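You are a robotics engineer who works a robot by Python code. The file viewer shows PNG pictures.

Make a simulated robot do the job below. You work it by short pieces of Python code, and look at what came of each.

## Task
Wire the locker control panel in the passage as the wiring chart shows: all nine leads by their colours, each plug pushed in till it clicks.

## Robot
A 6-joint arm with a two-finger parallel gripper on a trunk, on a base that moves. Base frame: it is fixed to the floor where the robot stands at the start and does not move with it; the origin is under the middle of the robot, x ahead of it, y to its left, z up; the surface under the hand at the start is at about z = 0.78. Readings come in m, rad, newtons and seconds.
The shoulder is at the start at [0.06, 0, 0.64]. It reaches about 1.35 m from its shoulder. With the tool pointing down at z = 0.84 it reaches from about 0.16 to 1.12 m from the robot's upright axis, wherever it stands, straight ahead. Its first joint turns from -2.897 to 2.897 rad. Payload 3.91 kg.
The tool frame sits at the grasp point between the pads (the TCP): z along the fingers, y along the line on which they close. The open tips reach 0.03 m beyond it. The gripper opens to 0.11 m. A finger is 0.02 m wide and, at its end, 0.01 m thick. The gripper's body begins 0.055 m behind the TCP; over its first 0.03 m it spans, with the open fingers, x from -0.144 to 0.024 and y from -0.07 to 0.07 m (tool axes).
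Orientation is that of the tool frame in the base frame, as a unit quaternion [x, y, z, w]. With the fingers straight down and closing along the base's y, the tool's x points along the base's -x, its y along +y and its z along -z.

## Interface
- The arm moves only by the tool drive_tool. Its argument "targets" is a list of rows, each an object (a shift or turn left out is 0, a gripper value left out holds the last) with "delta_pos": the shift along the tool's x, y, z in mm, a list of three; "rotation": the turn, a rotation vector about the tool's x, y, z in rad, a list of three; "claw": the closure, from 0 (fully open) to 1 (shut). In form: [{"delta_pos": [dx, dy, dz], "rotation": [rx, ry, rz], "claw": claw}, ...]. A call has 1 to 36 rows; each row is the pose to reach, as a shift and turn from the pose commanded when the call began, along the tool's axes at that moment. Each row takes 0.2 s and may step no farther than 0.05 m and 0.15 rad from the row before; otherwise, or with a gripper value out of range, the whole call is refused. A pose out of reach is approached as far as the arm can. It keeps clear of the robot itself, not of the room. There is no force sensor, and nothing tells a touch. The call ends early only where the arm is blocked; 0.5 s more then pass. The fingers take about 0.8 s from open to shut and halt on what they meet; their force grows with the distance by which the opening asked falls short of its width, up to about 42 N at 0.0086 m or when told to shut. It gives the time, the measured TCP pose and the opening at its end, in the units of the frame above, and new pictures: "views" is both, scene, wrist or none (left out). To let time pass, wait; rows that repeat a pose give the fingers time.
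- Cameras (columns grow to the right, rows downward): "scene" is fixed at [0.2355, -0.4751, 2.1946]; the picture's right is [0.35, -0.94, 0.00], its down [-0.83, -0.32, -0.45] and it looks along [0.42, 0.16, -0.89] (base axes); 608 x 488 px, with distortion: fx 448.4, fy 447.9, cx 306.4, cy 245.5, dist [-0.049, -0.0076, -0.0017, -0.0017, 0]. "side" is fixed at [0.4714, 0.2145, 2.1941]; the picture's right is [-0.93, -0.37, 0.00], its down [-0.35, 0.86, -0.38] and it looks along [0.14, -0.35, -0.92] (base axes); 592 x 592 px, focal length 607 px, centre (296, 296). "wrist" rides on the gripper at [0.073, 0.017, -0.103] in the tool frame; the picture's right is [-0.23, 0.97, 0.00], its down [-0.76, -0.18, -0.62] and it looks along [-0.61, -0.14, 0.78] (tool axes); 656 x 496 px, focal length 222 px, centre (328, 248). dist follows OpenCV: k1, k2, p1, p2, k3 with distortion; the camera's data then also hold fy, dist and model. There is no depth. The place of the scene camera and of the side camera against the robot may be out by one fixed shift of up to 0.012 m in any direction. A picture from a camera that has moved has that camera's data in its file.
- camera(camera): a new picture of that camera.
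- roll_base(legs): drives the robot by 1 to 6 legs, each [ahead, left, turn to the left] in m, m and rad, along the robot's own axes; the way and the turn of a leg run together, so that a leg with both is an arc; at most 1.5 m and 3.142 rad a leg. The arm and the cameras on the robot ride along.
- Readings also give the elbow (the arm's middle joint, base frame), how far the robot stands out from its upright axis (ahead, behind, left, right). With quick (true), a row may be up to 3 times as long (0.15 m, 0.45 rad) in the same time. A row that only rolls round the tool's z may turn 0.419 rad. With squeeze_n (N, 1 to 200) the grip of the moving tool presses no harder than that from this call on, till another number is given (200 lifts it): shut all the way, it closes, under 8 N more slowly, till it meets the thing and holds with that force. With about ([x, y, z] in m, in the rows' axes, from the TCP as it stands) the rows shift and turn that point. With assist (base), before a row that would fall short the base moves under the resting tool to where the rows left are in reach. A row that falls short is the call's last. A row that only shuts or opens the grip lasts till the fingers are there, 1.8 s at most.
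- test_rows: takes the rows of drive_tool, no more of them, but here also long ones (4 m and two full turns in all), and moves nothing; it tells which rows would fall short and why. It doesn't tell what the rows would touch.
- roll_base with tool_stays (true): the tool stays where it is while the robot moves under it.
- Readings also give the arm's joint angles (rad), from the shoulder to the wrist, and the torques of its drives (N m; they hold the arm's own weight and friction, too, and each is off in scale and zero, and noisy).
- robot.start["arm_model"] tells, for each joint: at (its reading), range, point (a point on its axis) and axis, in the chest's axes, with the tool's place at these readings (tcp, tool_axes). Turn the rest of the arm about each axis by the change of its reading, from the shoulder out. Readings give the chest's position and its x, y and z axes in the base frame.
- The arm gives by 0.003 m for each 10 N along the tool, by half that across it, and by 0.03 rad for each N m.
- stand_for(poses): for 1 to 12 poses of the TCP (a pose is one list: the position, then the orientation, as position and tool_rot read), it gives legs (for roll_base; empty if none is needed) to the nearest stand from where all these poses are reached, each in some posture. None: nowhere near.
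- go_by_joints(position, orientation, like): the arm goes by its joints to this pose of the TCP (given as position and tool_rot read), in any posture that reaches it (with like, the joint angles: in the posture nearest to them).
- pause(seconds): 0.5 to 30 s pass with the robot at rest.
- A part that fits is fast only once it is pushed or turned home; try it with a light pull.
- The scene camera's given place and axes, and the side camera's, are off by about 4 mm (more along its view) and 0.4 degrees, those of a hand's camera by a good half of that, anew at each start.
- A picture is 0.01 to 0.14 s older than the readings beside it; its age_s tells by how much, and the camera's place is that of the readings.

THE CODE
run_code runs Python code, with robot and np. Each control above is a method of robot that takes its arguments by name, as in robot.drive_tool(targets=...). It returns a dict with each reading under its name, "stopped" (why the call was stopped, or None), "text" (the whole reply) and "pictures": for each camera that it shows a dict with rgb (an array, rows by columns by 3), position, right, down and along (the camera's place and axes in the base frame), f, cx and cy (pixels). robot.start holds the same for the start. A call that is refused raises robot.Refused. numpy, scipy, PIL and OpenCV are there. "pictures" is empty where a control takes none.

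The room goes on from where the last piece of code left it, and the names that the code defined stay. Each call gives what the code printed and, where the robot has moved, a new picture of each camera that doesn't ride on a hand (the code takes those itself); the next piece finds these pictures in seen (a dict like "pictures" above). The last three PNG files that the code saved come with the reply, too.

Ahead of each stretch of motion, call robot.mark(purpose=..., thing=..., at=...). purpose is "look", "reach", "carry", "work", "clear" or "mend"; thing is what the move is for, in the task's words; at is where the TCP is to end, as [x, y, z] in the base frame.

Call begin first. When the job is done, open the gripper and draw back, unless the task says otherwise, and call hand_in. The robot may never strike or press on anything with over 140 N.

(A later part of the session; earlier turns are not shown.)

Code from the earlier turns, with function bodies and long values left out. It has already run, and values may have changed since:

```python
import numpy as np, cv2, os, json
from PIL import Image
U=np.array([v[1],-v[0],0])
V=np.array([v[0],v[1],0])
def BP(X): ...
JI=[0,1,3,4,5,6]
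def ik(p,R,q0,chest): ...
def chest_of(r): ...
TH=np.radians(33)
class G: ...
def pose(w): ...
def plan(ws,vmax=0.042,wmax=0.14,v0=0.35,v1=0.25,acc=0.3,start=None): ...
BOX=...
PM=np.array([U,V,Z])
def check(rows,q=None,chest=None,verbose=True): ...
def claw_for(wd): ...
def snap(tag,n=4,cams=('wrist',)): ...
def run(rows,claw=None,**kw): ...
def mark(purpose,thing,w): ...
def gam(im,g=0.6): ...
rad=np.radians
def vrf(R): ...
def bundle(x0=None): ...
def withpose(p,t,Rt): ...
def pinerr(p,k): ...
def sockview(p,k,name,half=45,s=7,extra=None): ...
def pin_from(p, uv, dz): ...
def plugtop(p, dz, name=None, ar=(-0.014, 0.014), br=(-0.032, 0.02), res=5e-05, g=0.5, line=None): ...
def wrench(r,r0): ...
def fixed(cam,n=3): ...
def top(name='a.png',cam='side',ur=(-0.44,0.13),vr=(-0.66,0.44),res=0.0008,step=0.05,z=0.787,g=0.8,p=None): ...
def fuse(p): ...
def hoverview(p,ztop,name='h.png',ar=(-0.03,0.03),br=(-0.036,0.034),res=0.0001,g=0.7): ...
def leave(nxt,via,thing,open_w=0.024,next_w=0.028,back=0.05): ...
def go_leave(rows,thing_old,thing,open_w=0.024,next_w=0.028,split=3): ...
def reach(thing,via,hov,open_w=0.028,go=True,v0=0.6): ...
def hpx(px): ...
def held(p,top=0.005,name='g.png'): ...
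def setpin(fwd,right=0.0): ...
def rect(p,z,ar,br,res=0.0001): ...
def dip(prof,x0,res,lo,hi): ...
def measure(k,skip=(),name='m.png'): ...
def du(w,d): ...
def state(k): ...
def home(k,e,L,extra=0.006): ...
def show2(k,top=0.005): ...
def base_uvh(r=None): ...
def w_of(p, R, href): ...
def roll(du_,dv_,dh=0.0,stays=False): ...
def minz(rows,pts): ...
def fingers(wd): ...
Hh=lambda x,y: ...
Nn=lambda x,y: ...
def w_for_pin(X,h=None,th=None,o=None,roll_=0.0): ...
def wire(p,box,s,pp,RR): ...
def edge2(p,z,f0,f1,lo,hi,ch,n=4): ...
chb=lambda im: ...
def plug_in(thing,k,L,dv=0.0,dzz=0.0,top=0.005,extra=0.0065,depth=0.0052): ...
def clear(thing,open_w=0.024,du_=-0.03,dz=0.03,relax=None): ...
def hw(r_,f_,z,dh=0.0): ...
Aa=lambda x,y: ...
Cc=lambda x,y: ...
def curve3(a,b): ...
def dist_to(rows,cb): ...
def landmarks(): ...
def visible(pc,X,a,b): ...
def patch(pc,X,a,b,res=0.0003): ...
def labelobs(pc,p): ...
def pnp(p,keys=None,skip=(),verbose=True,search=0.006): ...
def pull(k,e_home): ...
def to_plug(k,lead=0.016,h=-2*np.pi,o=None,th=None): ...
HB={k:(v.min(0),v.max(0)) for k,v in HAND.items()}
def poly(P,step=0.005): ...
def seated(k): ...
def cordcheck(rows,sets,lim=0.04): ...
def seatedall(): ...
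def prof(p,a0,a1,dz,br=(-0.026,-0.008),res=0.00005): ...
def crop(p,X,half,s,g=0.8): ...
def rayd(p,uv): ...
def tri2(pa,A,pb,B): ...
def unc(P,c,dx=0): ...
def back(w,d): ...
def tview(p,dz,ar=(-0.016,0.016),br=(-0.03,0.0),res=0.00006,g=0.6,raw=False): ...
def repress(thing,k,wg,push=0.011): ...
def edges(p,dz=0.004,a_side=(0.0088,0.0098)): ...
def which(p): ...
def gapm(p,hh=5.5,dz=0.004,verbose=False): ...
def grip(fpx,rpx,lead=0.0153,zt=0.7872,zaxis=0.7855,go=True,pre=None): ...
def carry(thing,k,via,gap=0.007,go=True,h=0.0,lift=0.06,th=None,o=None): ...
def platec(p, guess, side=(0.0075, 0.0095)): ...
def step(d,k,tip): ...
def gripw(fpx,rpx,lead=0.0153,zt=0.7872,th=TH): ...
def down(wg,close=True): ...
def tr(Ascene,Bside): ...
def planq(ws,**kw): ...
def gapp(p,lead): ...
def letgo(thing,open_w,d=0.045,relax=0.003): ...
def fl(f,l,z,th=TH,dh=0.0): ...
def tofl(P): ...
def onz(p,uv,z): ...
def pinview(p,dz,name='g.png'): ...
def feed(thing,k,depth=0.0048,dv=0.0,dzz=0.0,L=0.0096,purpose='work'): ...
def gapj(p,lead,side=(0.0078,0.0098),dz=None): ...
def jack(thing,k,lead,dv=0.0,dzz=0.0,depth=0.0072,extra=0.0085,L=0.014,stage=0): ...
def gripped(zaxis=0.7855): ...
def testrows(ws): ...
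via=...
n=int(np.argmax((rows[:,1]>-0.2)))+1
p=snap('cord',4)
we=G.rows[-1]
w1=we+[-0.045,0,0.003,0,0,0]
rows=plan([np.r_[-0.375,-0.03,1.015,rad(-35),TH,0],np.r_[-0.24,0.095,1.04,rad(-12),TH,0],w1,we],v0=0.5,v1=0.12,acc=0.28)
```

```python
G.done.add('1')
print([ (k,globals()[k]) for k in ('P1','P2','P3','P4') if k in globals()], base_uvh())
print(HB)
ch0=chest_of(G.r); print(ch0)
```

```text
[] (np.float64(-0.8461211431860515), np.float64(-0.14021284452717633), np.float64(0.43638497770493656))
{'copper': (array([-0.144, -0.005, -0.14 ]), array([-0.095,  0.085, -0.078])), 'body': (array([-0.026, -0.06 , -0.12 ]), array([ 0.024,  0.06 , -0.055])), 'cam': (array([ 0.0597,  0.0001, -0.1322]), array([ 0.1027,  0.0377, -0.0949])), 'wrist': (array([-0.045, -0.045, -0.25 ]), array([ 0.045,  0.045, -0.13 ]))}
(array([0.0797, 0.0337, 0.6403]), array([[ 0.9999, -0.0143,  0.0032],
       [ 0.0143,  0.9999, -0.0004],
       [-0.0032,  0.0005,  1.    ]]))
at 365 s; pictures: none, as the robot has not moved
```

```python
def solve_chain(ws,chest,q):
    out=[]
    w=ws[0]
    for wn in ws:
        for x in np.linspace(w,wn,25):
            p,R=pose(x); q,e=ik(p,R,q,chest)
        w=wn; out.append(np.degrees(q).round())
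    return np.array(out)
def sw(k,h): s=BP(G.S[k]); return np.r_[s+[-0.015,0,0],h,TH,0]
q0=np.array(G.r['joint angles'])[JI]
for dv_ in (0.15,0.19,0.22):
    ch=(ch0[0]+dv_*V,ch0[1])
    ws=[G.w+[-0.06,dv_,0.04,0,0,0],np.r_[-0.291,0.11,0.787,rad(-104),TH,0],np.r_[-0.33,0.0,1.0,rad(-180),rad(18),0],np.r_[-0.25,-0.2,1.05,rad(-280),rad(25),0],sw('D',-2*np.pi),np.r_[0.06,-0.40,0.787,rad(-330),TH,0],sw('5',-2*np.pi),np.r_[0.08,-0.435,0.787,rad(-330),TH,0],np.r_[-0.33,0.0,1.0,rad(-180),rad(18),0],sw('C',0),np.r_[-0.26,-0.34,0.787,rad(-140),TH,0],sw('B',0),np.r_[-0.264,0.013,0.787,rad(-115),TH,0],sw('A',0)]
    print(dv_); print(solve_chain(ws,ch,q0))
```

```text
0.15
[[   5.    3.   88.  -13.   58. -156.]
 [   4.    3.  119.  -27.   80.  -45.]
 [  29.   -6.  102.   -1.  102.   -4.]
 [  58.    2.   89.   23.   98.   69.]
 [  48.   12.   78.   15.   60.  153.]
 [  59.   33.   76.   34.   60.  101.]
 [  34.    6.   87.    6.   54.  169.]
 [  60.   36.   70.   34.   63.  102.]
 [  29.   -6.  102.   -1.  102.   -4.]
 [   7.   11.   99.  -15.   39. -153.]
 [  50.   14.  104.  -30.   79.  -54.]
 [   7.    9.   91.  -13.   48. -157.]
 [  16.    5.  117.  -27.   80.  -46.]
 [   7.    9.   82.  -11.   58. -159.]]
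0.19
[[   5.    3.   88.  -13.   58. -156.]
 [   8.    2.  120.  -29.   78.  -48.]
 [  33.   -6.  102.   -2.  102.   -8.]
 [  61.    5.   87.   23.   99.   66.]
 [  51.   13.   76.   16.   61.  150.]
 [  61.   35.   72.   34.   63.  101.]
 [  37.    7.   87.    8.   54.  165.]
 [  62.   39.   65.   33.   66.  102.]
 [  33.   -6.  102.   -2.  102.   -8.]
 [  11.   10.  101.  -13.   38. -158.]
 [  53.   16.  102.  -31.   78.  -57.]
 [  11.    8.   93.  -11.   48. -161.]
 [  20.    4.  117.  -29.   78.  -49.]
 [  11.    8.   83.   -9.   57. -163.]]
0.22
[[   5.    3.   88.  -13.   58. -156.]
 [  11.    1.  121.  -30.   77.  -51.]
 [  36.   -5.  101.   -3.  102.  -11.]
 [  63.    6.   85.   22.  101.   64.]
 [  53.   15.   74.   17.   63.  148.]
 [  63.   37.   69.   34.   65.  100.]
 [  40.    8.   86.   10.   55.  162.]
 [  64.   41.   61.   33.   68.  101.]
 [  36.   -5.  101.   -3.  102.  -11.]
 [  13.    9.  102.  -11.   37. -161.]
 [  55.   17.  100.  -32.   77.  -59.]
 [  13.    7.   94.   -9.   47. -164.]
 [  23.    4.  117.  -30.   77.  -51.]
 [  13.    7.   84.   -8.   57. -166.]]
at 365 s; pictures: none, as the robot has not moved
```

```python
clear('yellow plug',open_w=0.024,du_=-0.06,dz=0.04)
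mark('reach','green plug',np.r_[-0.291,0.11,0.786,rad(-104),TH,0])
r=roll(0.0,0.19); print(G.w)
top('a.png','side',ur=(-0.42,0.12),vr=(-0.5,0.43),res=0.0007,step=0.05,z=0.785,g=0.7);
top('b.png','scene',ur=(-0.42,0.12),vr=(-0.5,0.43),res=0.0007,step=0.05,z=0.785,g=0.7);
```

```text
t 367.4 err mm [ 3.2  3.3 -1.2] mrad [ -3.   2. -10.] width 0.0238 q [   4.    3.   87.  -14.   58. -155.]
None 369.0 base [-0.842  0.049  0.438]
moved [ -1.4 191.    0. ] rot left [-2.5  2.6 -9.7]
[-0.0748  0.2924  1.0782  0.0085  0.594   0.    ]
at 369 s; pictures: scene, side, a.png, b.png
```

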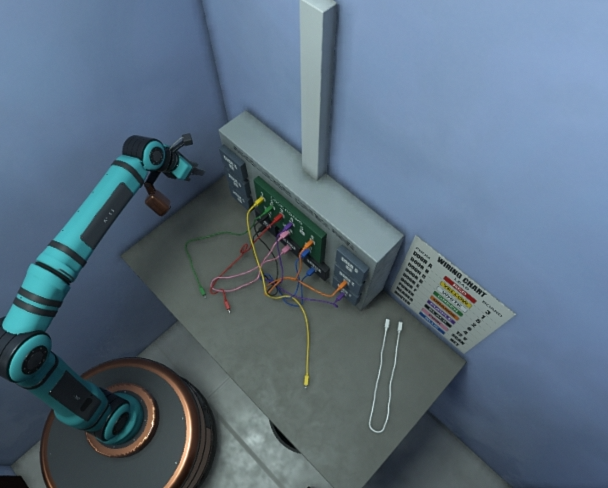

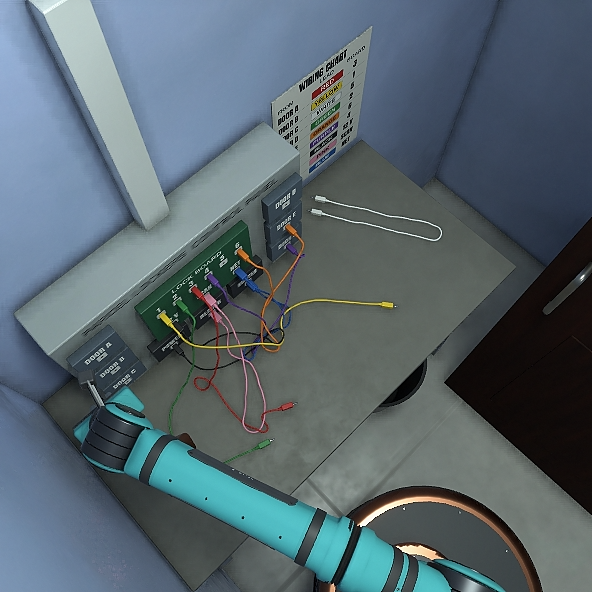

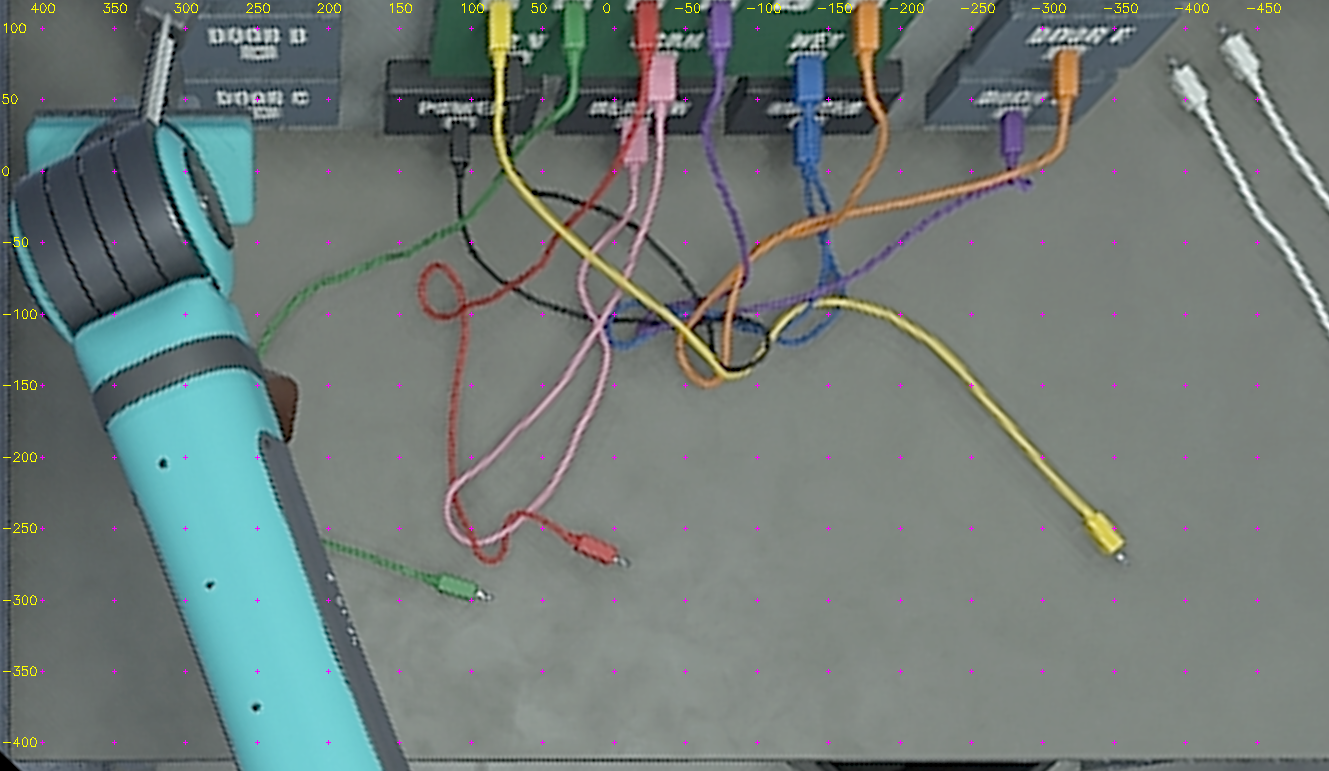

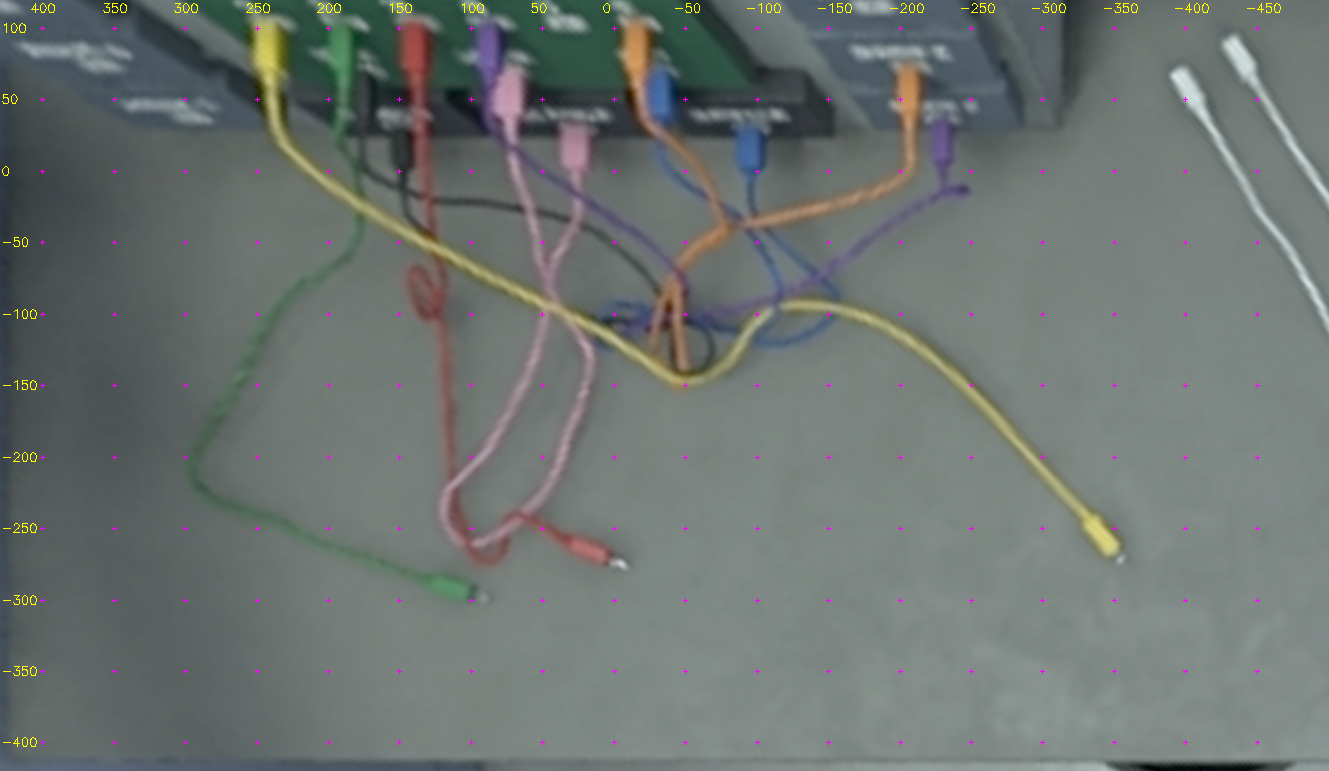

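```python
hov=np.r_[np.r_[-0.2905,0.113,0.812]-G.oc,rad(-105),TH,0]
via=[np.r_[-0.17,0.19,1.0,rad(-40),TH,0],np.r_[-0.27,0.125,0.88,rad(-90),TH,0]]
rows=reach('green plug',via,hov,go=False); cordcheck(rows,seatedall())
reach('green plug',via,hov,open_w=0.028); hoverview(G.vh,0.791,name='h.png');
```

```text
16 rows; q end [  8.   1. 118. -28.  81. -49.] margin [156.  81.  29. 130.  34.  21.] min|q6| 58.0 {}
{}
16 rows; q end [  8.   1. 118. -28.  81. -49.] margin [156.  81.  29. 130.  34.  21.] min|q6| 58.0 {}
t 372.7 err mm [-1.1  3.9  1. ] mrad [-6. -0. -7.] width 0.0278 q [  8.   1. 118. -28.  82. -48.]
at 373 s; pictures: scene, side, h.png
```

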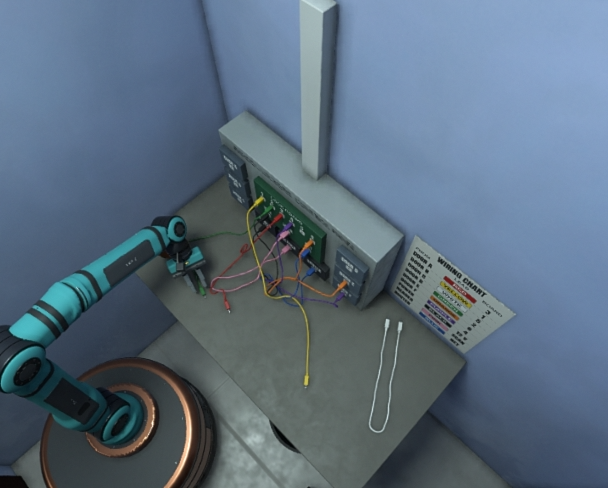

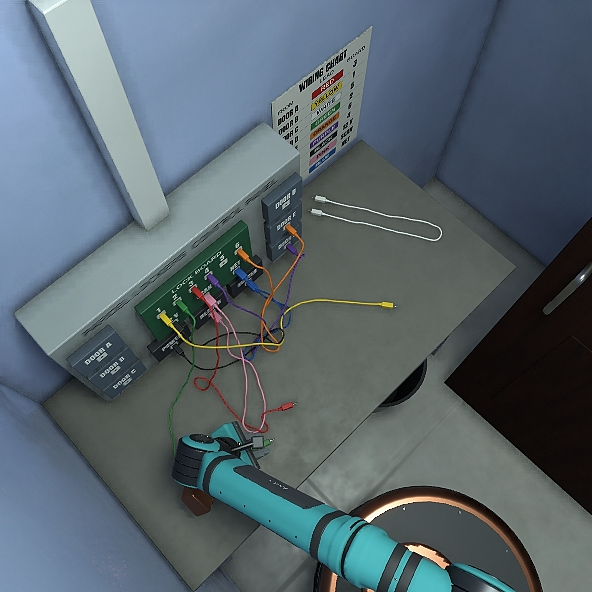

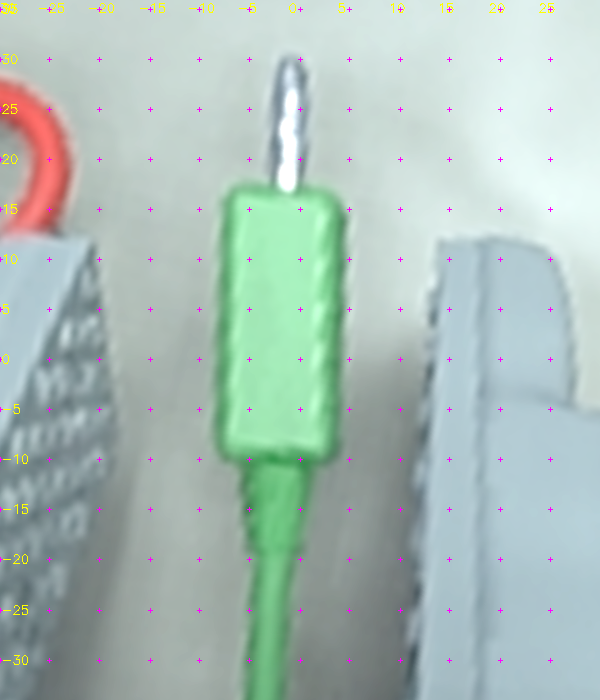

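```python
wg=gripw((281,188),(273,458),lead=0.0150,zt=0.7864); G.claw=claw_for(0.020); down(wg); gripped();
```

```text
plug [-0.2942  0.0963  0.791 ] heading -106.7 len 27.0
4 rows; q end [  9.   2. 120. -28.  79. -47.] margin [155.  85.  27. 136.  34. 124.] min|q6| 79.0 {('copper', 'table'): 18}
t 374.6 err mm [-0.5  5.5  3.2] mrad [-1. -1. -9.] width 0.0107 q [  8.   2. 119. -28.  80. -46.]
dz -3.8 cam/read z 3.4 3.2
at 375 s; pictures: scene, side, g.png
```

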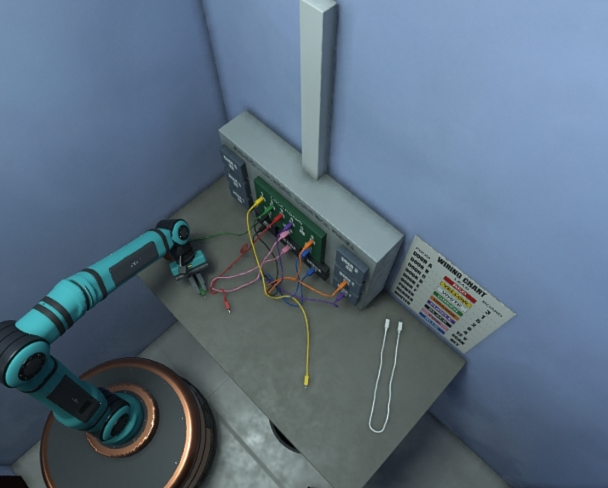

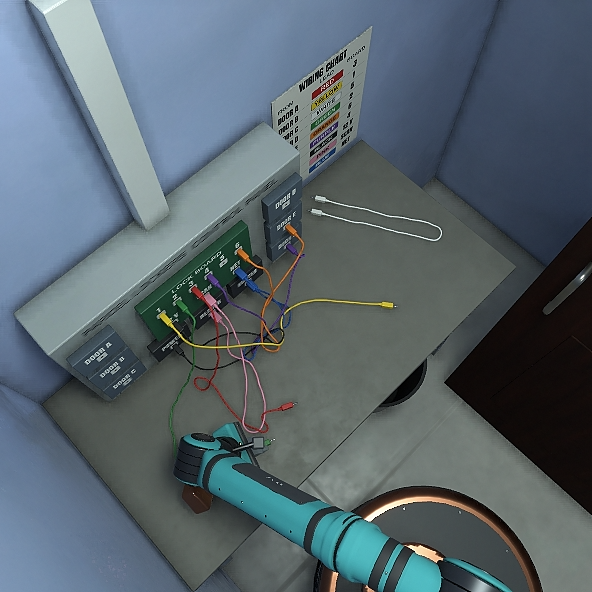

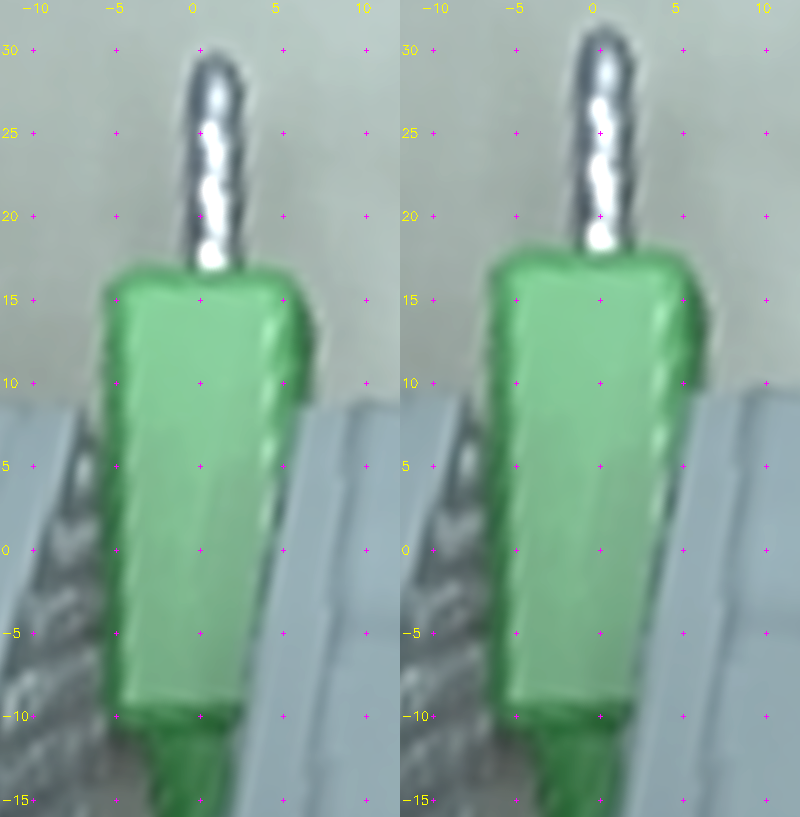

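```python
setpin(31.4,0.25); G.lead=17.0
via=[np.r_[-0.33,0.07,0.98,rad(-140),rad(24),0],np.r_[-0.35,-0.04,1.07,rad(-200),rad(16),0],np.r_[-0.29,-0.17,1.08,rad(-270),rad(22),0],np.r_[-0.17,-0.245,1.07,rad(-335),rad(31),0]]
rows=carry('green plug','D',via,go=False,h=-2*np.pi,th=TH+0.018,o=np.array([0.002,0.0022,0.0]),lift=0.06)
qs,_,cl=check(rows,verbose=False)
print(np.c_[rows[:,:3].round(3),np.degrees(rows[:,3:5]).round(),np.degrees(qs).round()])
for l in G.log:
    w=l[0]
    if w[3]<-6 and w[0]>-0.04: print(w.round(4), (PM@(np.array(l[1]['position'])-pose(w)[0])*1000).round(1))
```

```text
37 rows; q end [ 53.  11.  79.  17.  60. 148.] margin [102.  78.  28. 136.   7.  24.] min|q6| 60.0 {('copper', 'table'): 33}
{}
[[  -0.291    0.107    0.8   -107.      33.       9.       1.     119.     -28.      81.     -47.   ]
 [  -0.293    0.106    0.826 -109.      33.       9.       0.     117.     -27.      83.     -48.   ]
 [  -0.298    0.1      0.863 -113.      31.      11.      -1.     114.     -24.      88.     -47.   ]
 [  -0.307    0.092    0.901 -120.      29.      13.      -3.     111.     -21.      92.     -44.   ]
 [  -0.315    0.083    0.931 -128.      27.      15.      -4.     109.     -18.      96.     -41.   ]
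 [  -0.322    0.072    0.955 -136.      26.      18.      -5.     106.     -15.      99.     -37.   ]
 [  -0.328    0.06     0.975 -144.      24.      21.      -5.     105.     -13.     101.     -32.   ]
 [  -0.332    0.048    0.993 -152.      23.      23.      -6.     103.     -10.     103.     -27.   ]
 [  -0.336    0.034    1.008 -159.      21.      26.      -6.     102.      -8.     104.     -23.   ]
 [  -0.339    0.02     1.021 -167.      20.      29.      -6.     100.      -6.     105.     -17.   ]
 [  -0.341    0.006    1.032 -175.      19.      32.      -6.      99.      -4.     106.     -12.   ]
 [  -0.342   -0.009    1.042 -183.      19.      35.      -6.      98.      -2.     107.      -7.   ]
 [  -0.342   -0.023    1.051 -191.      18.      37.      -6.      97.      -0.     107.      -1.   ]
 [  -0.341   -0.038    1.058 -199.      18.      40.      -6.      96.       1.     108.       4.   ]
 [  -0.338   -0.053    1.064 -207.      18.      42.      -5.      94.       3.     108.      10.   ]
 [  -0.334   -0.067    1.069 -215.      18.      45.      -4.      93.       5.     108.      16.   ]
 [  -0.329   -0.082    1.072 -223.      18.      47.      -4.      92.       7.     108.      22.   ]
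 [  -0.324   -0.097    1.074 -231.      19.      49.      -3.      91.       9.     108.      28.   ]
 [  -0.317   -0.111    1.075 -238.      19.      51.      -2.      90.      11.     108.      34.   ]
 [  -0.309   -0.126    1.076 -246.      20.      53.      -1.      89.      13.     107.      40.   ]
 [  -0.301   -0.139    1.077 -254.      21.      55.      -0.      88.      15.     106.      47.   ]
 [  -0.292   -0.152    1.077 -262.      22.      57.       1.      88.      17.     105.      53.   ]
 [  -0.282   -0.164    1.077 -270.      22.      58.       1.      87.      19.     104.      60.   ]
 [  -0.27    -0.176    1.077 -278.      23.      59.       2.      86.      21.     102.      66.   ]
 [  -0.258   -0.187    1.077 -286.      24.      60.       2.      86.      23.      99.      73.   ]
 [  -0.246   -0.197    1.076 -294.      25.      61.       3.      86.      25.      96.      79.   ]
 [  -0.232   -0.206    1.075 -302.      26.      61.       3.      86.      26.      93.      86.   ]
 [  -0.217   -0.215    1.074 -309.      27.      62.       3.      86.      27.      89.      93.   ]
 [  -0.201   -0.224    1.073 -317.      29.      62.       4.      86.      28.      85.     100.   ]
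 [  -0.184   -0.232    1.072 -325.      30.      61.       4.      86.      28.      81.     107.   ]
 [  -0.166   -0.239    1.071 -333.      31.      61.       4.      86.      28.      76.     114.   ]
 [  -0.145   -0.245    1.07  -341.      32.      59.       4.      86.      27.      71.     122.   ]
 [  -0.119   -0.248    1.069 -349.      33.      58.       5.      85.      24.      66.     131.   ]
 [  -0.083   -0.25     1.068 -356.      34.      55.       7.      83.      20.      62.     141.   ]
 [  -0.054   -0.25     1.067 -359.      34.      54.       9.      81.      18.      61.     146.   ]
 [  -0.037   -0.25     1.066 -360.      34.      53.      11.      79.      18.      60.     147.   ]
 [  -0.033   -0.25     1.066 -360.      34.      53.      11.      79.      17.      60.     148.   ]]
[-0.0197 -0.0042  0.8556 -6.2827  0.576   0.    ] [-0.4  3.6 -1.5]
[-0.0095 -0.007   0.8585 -6.2827  0.576   0.    ] [-1.6  3.8 -1.6]
[ 0.0013 -0.0068  0.8577 -6.2827  0.576   0.    ] [-6.1  3.3 -0.8]
[-0.0085 -0.0068  0.8577 -6.2827  0.576   0.    ] [ 3.2  3.5 -1.3]
[-0.0315 -0.0068  0.9077 -6.2827  0.576   0.    ] [1.6 3.9 0.2]
[-0.0224 -0.0042  0.9603 -6.2827  0.576   0.    ] [ 1.4  3.9 -1.7]
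[-0.015  -0.006   0.9625 -6.2827  0.576   0.    ] [-0.   3.3 -0.7]
[-0.0046 -0.0058  0.9622 -6.2827  0.576   0.    ] [-3.9  2.3  0.2]
[-0.0122 -0.0058  0.9622 -6.2827  0.576   0.    ] [ 3.1  2.3 -0.3]
[-0.0017 -0.0058  0.9622 -6.2827  0.576   0.    ] [-5.6  2.3  0.7]
[-0.0107 -0.0058  0.9622 -6.2827  0.576   0.    ] [ 0.9  2.7 -0.3]
[-0.0227 -0.0058  0.9902 -6.2827  0.576   0.    ] [ 0.3  3.  -2.7]
[-0.0096 -0.0957  0.9598 -6.2867  0.5847  0.    ] [1.8 3.2 0.1]
[-0.0096 -0.0957  0.9598 -6.2867  0.5847  0.    ] [1.8 3.  0.1]
[ 0.0009 -0.0957  0.9598 -6.2867  0.5847  0.    ] [-8.2  2.7  1.3]
[-0.0091 -0.0957  0.9598 -6.2867  0.5847  0.    ] [0.5 3.2 0.6]
[-0.0143 -0.0957  0.9598 -6.2867  0.5847  0.    ] [ 6.1  2.5 -0.8]
[-0.031  -0.0957  1.0048 -6.2867  0.5847  0.    ] [ 2.9  2.  -1.7]
[-0.0282 -0.2509  0.8735 -6.2827  0.576   0.    ] [ 1.1  1.  -1.2]
[-0.0172 -0.2489  0.8744 -6.2827  0.576   0.    ] [0.1 1.4 1.7]
[-0.0104 -0.2493  0.8744 -6.2827  0.576   0.    ] [-2.3  1.6  0.7]
[-0.0041 -0.2493  0.8744 -6.2827  0.576   0.    ] [-3.4  1.8 -0.1]
[-0.0019 -0.2493  0.8744 -6.2827  0.576   0.    ] [-5.3  1.7  0.2]
[ 0.0017 -0.2493  0.8744 -6.2827  0.576   0.    ] [-10.2   1.6   1.7]
[-0.0121 -0.2493  0.8744 -6.2827  0.576   0.    ] [ 3.6  4.  -0.2]
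[-0.0164 -0.1207  0.8641 -6.2867  0.7679  0.    ] [-2.1  2.3  1.1]
[-0.0066 -0.12    0.8536 -6.2867  0.7679  0.    ] [ 0.4  0.6 -0.6]
[ 0.0044 -0.12    0.8536 -6.2867  0.7679  0.    ] [-10.5   1.8  -0.5]
[-0.0096 -0.12    0.8536 -6.2867  0.7679  0.    ] [ 2.4  3.2 -1. ]
[-0.027  -0.2496  0.9696 -6.2827  0.598   0.    ] [ 1.4  4.2 -0.4]
[-0.0162 -0.2511  0.9695 -6.2827  0.598   0.    ] [-1.8  2.9  0.7]
[-0.0124 -0.2508  0.9695 -6.2827  0.598   0.    ] [0.4 3.3 0.1]
[-0.0094 -0.2508  0.9695 -6.2827  0.598   0.    ] [-0.8  2.9  2. ]
[-0.0069 -0.2508  0.9695 -6.2827  0.598   0.    ] [-2.8  2.5  1.6]
[-0.0049 -0.2508  0.9695 -6.2827  0.598   0.    ] [-1.7  2.2  2.2]
[-0.0029 -0.2508  0.9695 -6.2827  0.598   0.    ] [-3.   2.2  1.7]
[-0.0004 -0.2508  0.9695 -6.2827  0.598   0.    ] [-5.3  2.1  1.9]
[ 0.0026 -0.2508  0.9695 -6.2827  0.598   0.    ] [-8.   4.4  2.4]
[ 0.0071 -0.2508  0.9695 -6.2827  0.598   0.    ] [-12.1   4.3   2.9]
[-0.0084 -0.2508  0.9695 -6.2827  0.598   0.    ] [2.3 2.4 1.8]
[-0.0259 -0.1104  1.0394 -6.2827  0.616   0.    ] [3.9 2.  0.6]
[-0.0139 -0.1099  1.0388 -6.2827  0.616   0.    ] [ 0.1  2.4 -0.3]
[ 0.0014 -0.1096  1.039  -6.2827  0.616   0.    ] [-5.9  1.3  1.7]
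[-0.0073 -0.1096  1.039  -6.2827  0.616   0.    ] [ 3.1  2.5 -0.6]
at 375 s; pictures: none, as the robot has not moved
```

```python
def carry(thing,k,via,gap=0.007,go=True,h=0.0,lift=0.06,th=None,o=None,wmax=0.14):
    ws_=w_for_pin(G.S[k]-gap*U,th=th,o=o); ws_[3]+=h; w1=ws_.copy(); w1[0]-=0.045; w1[2]+=0.003
    w0=G.w.copy(); w0[2]+=lift
    rows=plan([w0]+list(via)+[w1,ws_],v1=0.12,acc=0.28,wmax=wmax); qs,marg,cl=check(rows); cordcheck(rows,seatedall(),0.03)
    if not go: return rows
    assert marg.min()>0.01 and min(cl.values())>0.003
    mark('carry',thing,ws_); run(rows); return measure(k)
carry('green plug','D',via,h=-2*np.pi,th=TH+0.018,o=np.array([0.002,0.0030,0.0005]),lift=0.06,wmax=0.147)
top('a.png','side',ur=(-0.42,0.12),vr=(-0.5,0.43),res=0.0007,step=0.05,z=0.785,g=0.7);
top('b.png','scene',ur=(-0.42,0.12),vr=(-0.5,0.43),res=0.0007,step=0.05,z=0.785,g=0.7);
```

```text
36 rows; q end [ 53.  11.  79.  17.  60. 148.] margin [102.  78.  28. 136.   7.  24.] min|q6| 60.0 {('copper', 'table'): 33}
{}
t 383.2 err mm [-3.7  4.9  1.2] mrad [ 1.  1. -4.] width 0.0106 q [ 52.  10.  80.  17.  60. 148.]
pnp ['D', '5'] ['5t', '6t'] max res 0.8 sd [0.19 0.12 0.46] true-cmd [-2.4  3.4  1.9] [ 0.1  1.7 -5.2]
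pin - socket (u,v,z) mm [-11.45   0.18   1.35] tool turn mrad [  0.1 -16.3  -5.2]
face at 42.85
at 383 s; pictures: scene, side, m.png, a.png, b.png
```

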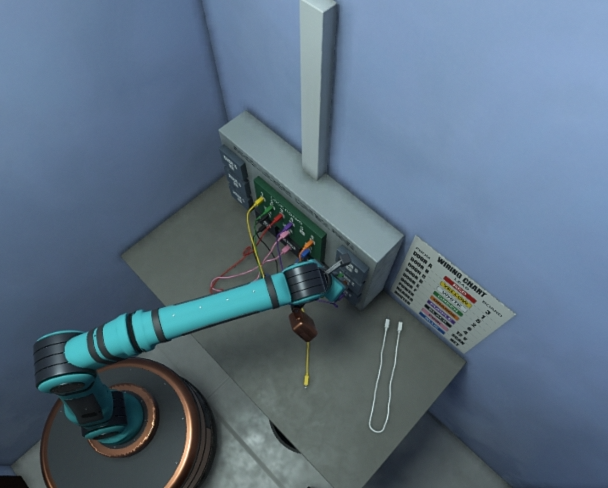

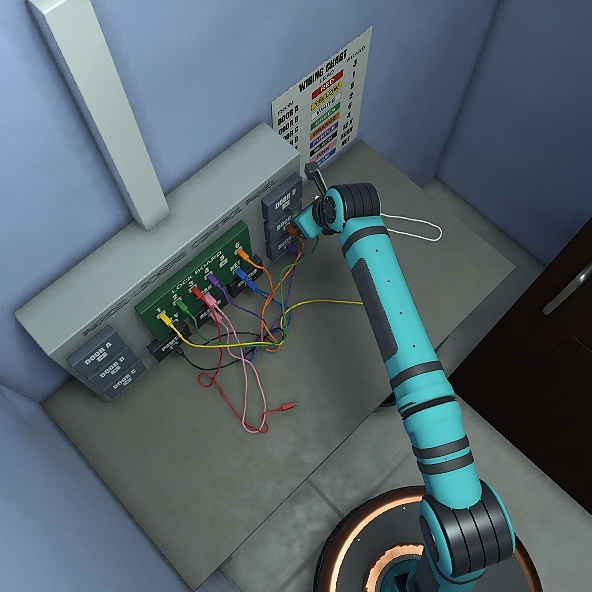

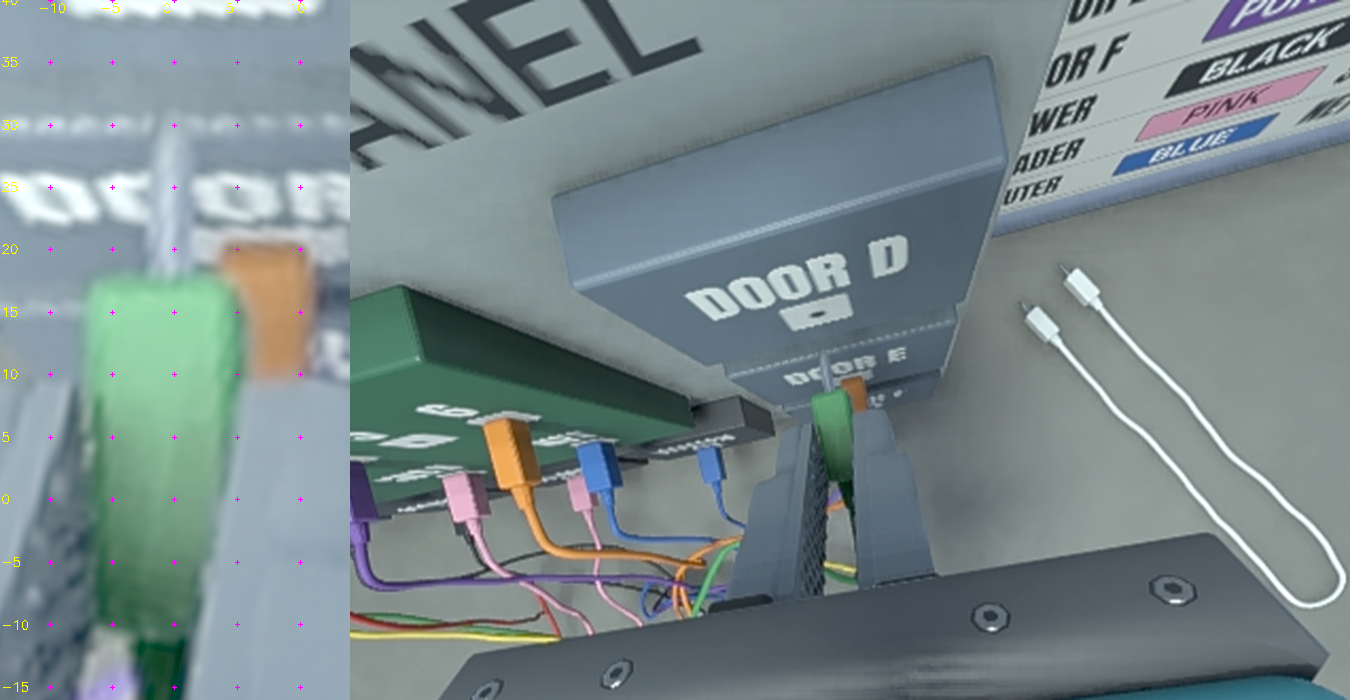

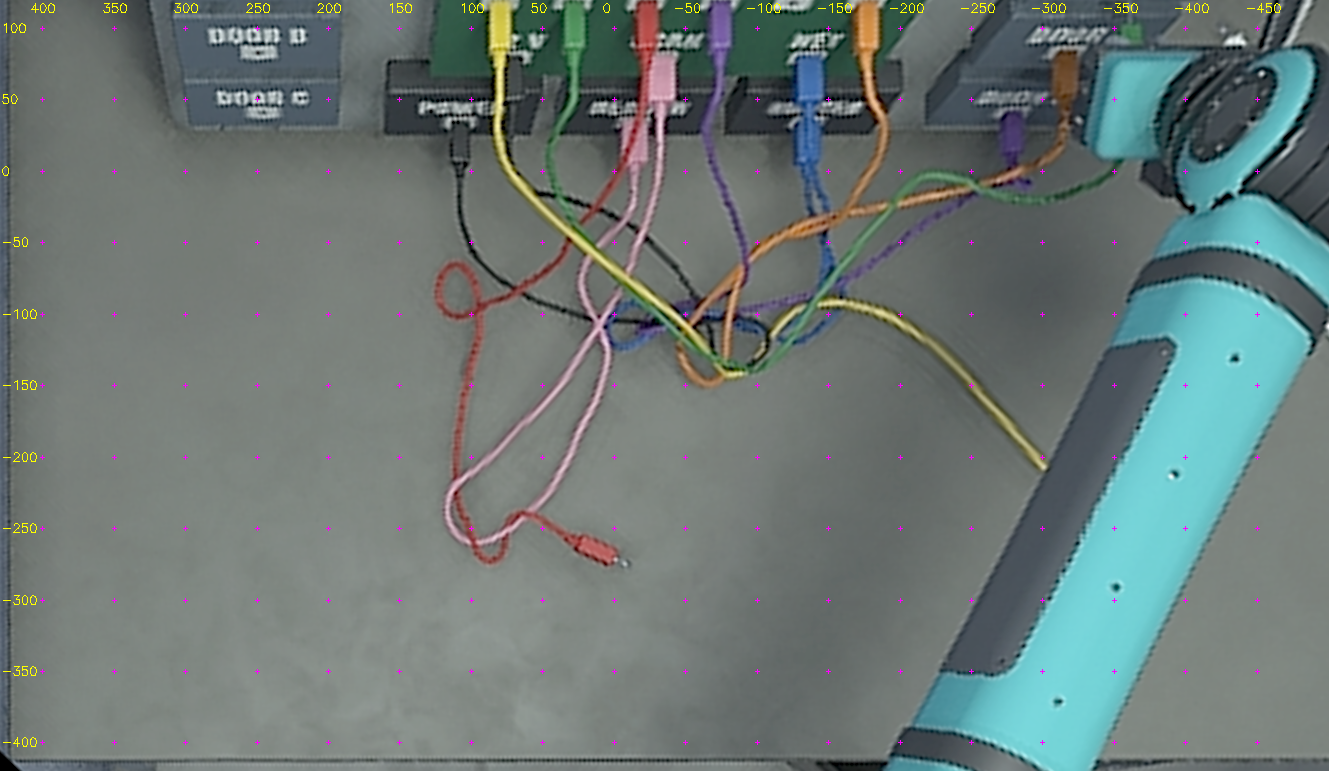

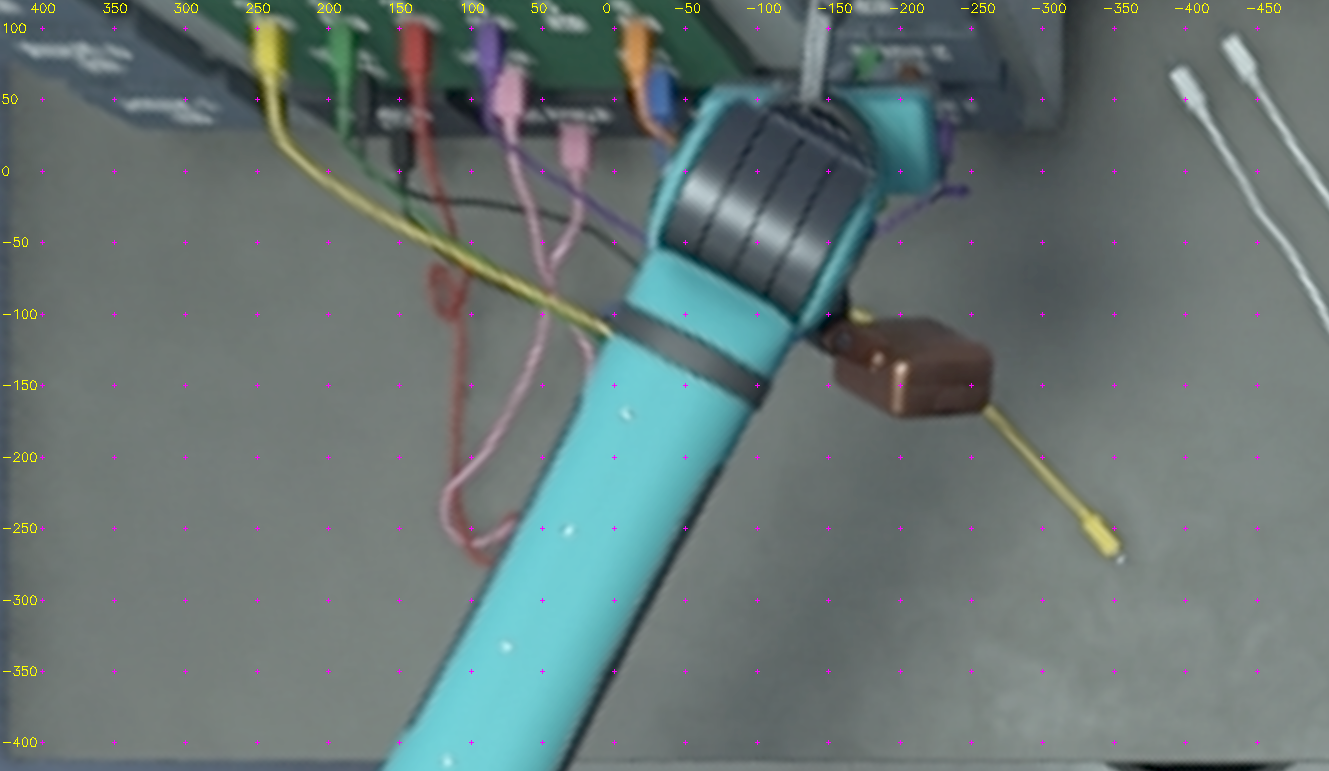

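```python
def cmpgrip():
    Image.fromarray(np.hstack([plugtop(p,G.dz+0.0055,ar=(-0.010,0.010),br=(-0.046,0.014),res=0.00006,g=0.8) for p in (G.vg,G.vm)]+[plugtop(p,G.dz,ar=(-0.010,0.010),br=(-0.046,0.014),res=0.00006,g=0.8) for p in (G.vg,G.vm)])).save('g.png')
cmpgrip()
```

```text
at 383 s; pictures: g.png
```

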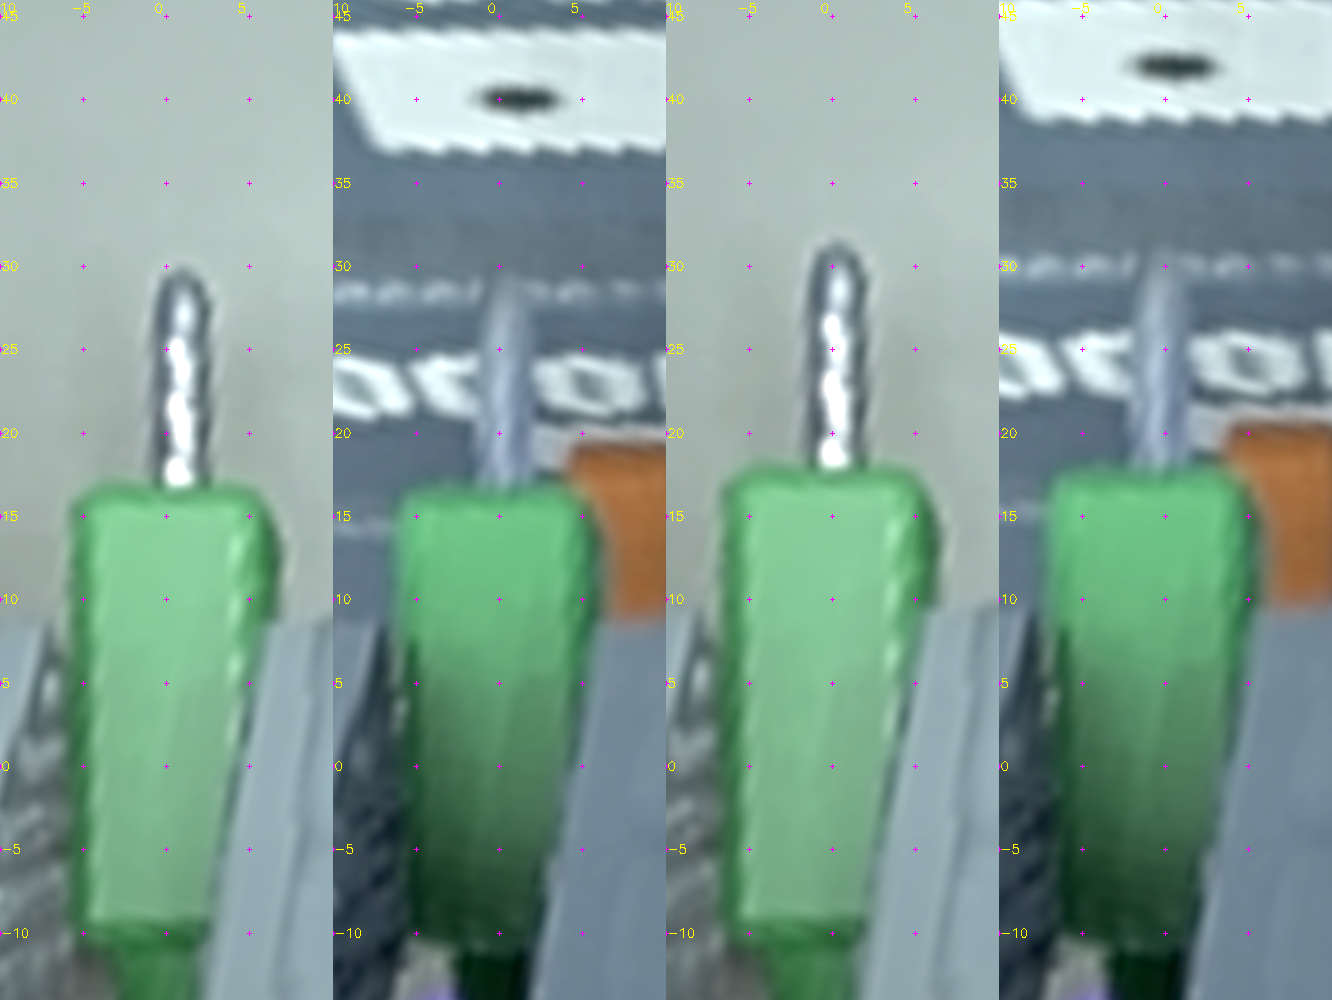

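```python
setpin(31.3,-0.25); G.e=pinerr(G.vm,'D')
ok=jack('green plug','D',16.9,dzz=0.0002,depth=0.0085,extra=0.0085)
```

```text
pin - socket (u,v,z) mm [-11.55   0.68   1.35] tool turn mrad [  0.1 -16.3  -5.2]
t 384.6 err mm [-4.5  5.1  1.7] mrad [-3.  8. -7.] width 0.0106 q [ 52.  12.  77.  16.  61. 150.]
no plates
no landmarks
pin - socket (u,v,z) mm [6.19 1.3  0.08] tool turn mrad [-0.9 -8.8 -7. ]
   force [-4.5  2.7 -2.5] []
t 385.9 err mm [-11.9   5.1   2.8] mrad [-0. 22. -6.] width 0.0106 q [ 51.  13.  76.  16.  62. 150.]
no plates
no landmarks
pin - socket (u,v,z) mm [12.22  1.08  0.1 ] tool turn mrad [ 1.2  7.9 -4.2]
   force [-23.2   5.9  -5.1] []
   gap 0.42 16.75 14.46 17.9 3.52
t 386.6 err mm [-1.5  5.1  1.6] mrad [-3. -5. -6.] width 0.0106 q [ 52.  12.  77.  17.  60. 150.]
no plates
pin - socket (u,v,z) mm [14.23  0.31 -1.18] tool turn mrad [ -2.1 -21.9  -8.6]
   force [3.8 2.4 4.2] []
   gap 0.74 16.77 14.3 18.42 4.1
MOVED
at 387 s; pictures: scene, side, m.png
```

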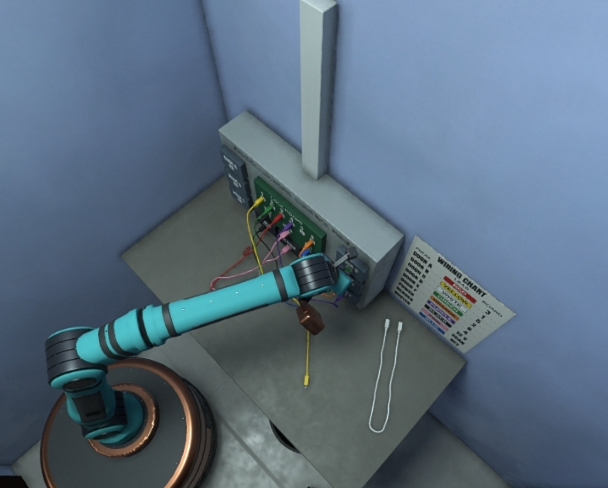

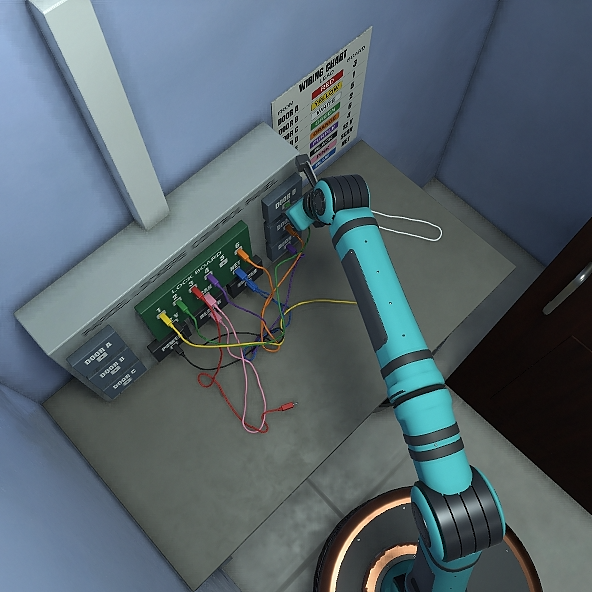

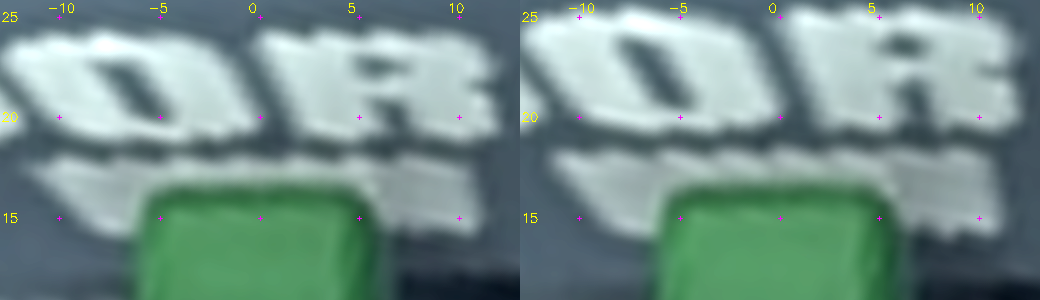

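```python
G.done.add('D'); print(BOX)
clear('green plug',open_w=0.024,du_=-0.06,dz=0.03)
top('a.png','scene',ur=(-0.05,0.13),vr=(-0.52,-0.30),res=0.0002,step=0.01,z=0.787,g=0.9);
top('b.png','side',ur=(-0.05,0.13),vr=(-0.52,-0.30),res=0.0002,step=0.01,z=0.787,g=0.9);
```

```text
{'panel': ((0.008, 0.15), (-0.313, 0.31), (0.78, 1.172)), 'table': ((-0.42, 0.15), (-0.66, 0.43), (0.7, 0.78)), 'wall': ((0.14, 1), (-2, 2), (0, 3)), 'left': ((-3, 1), (0.43, 1), (0, 3)), 'cab': ((-2, -0.47), (-2, -0.53), (0, 2.2)), 'duct': ((0.07, 0.15), (-0.04, 0.04), (1.1, 2.2))}
t 388.5 err mm [-3.2  6.3  4.4] mrad [-2.  4. -9.] width 0.0236 q [ 54.   8.  80.  17.  63. 148.]
at 389 s; pictures: scene, side, a.png, b.png
```

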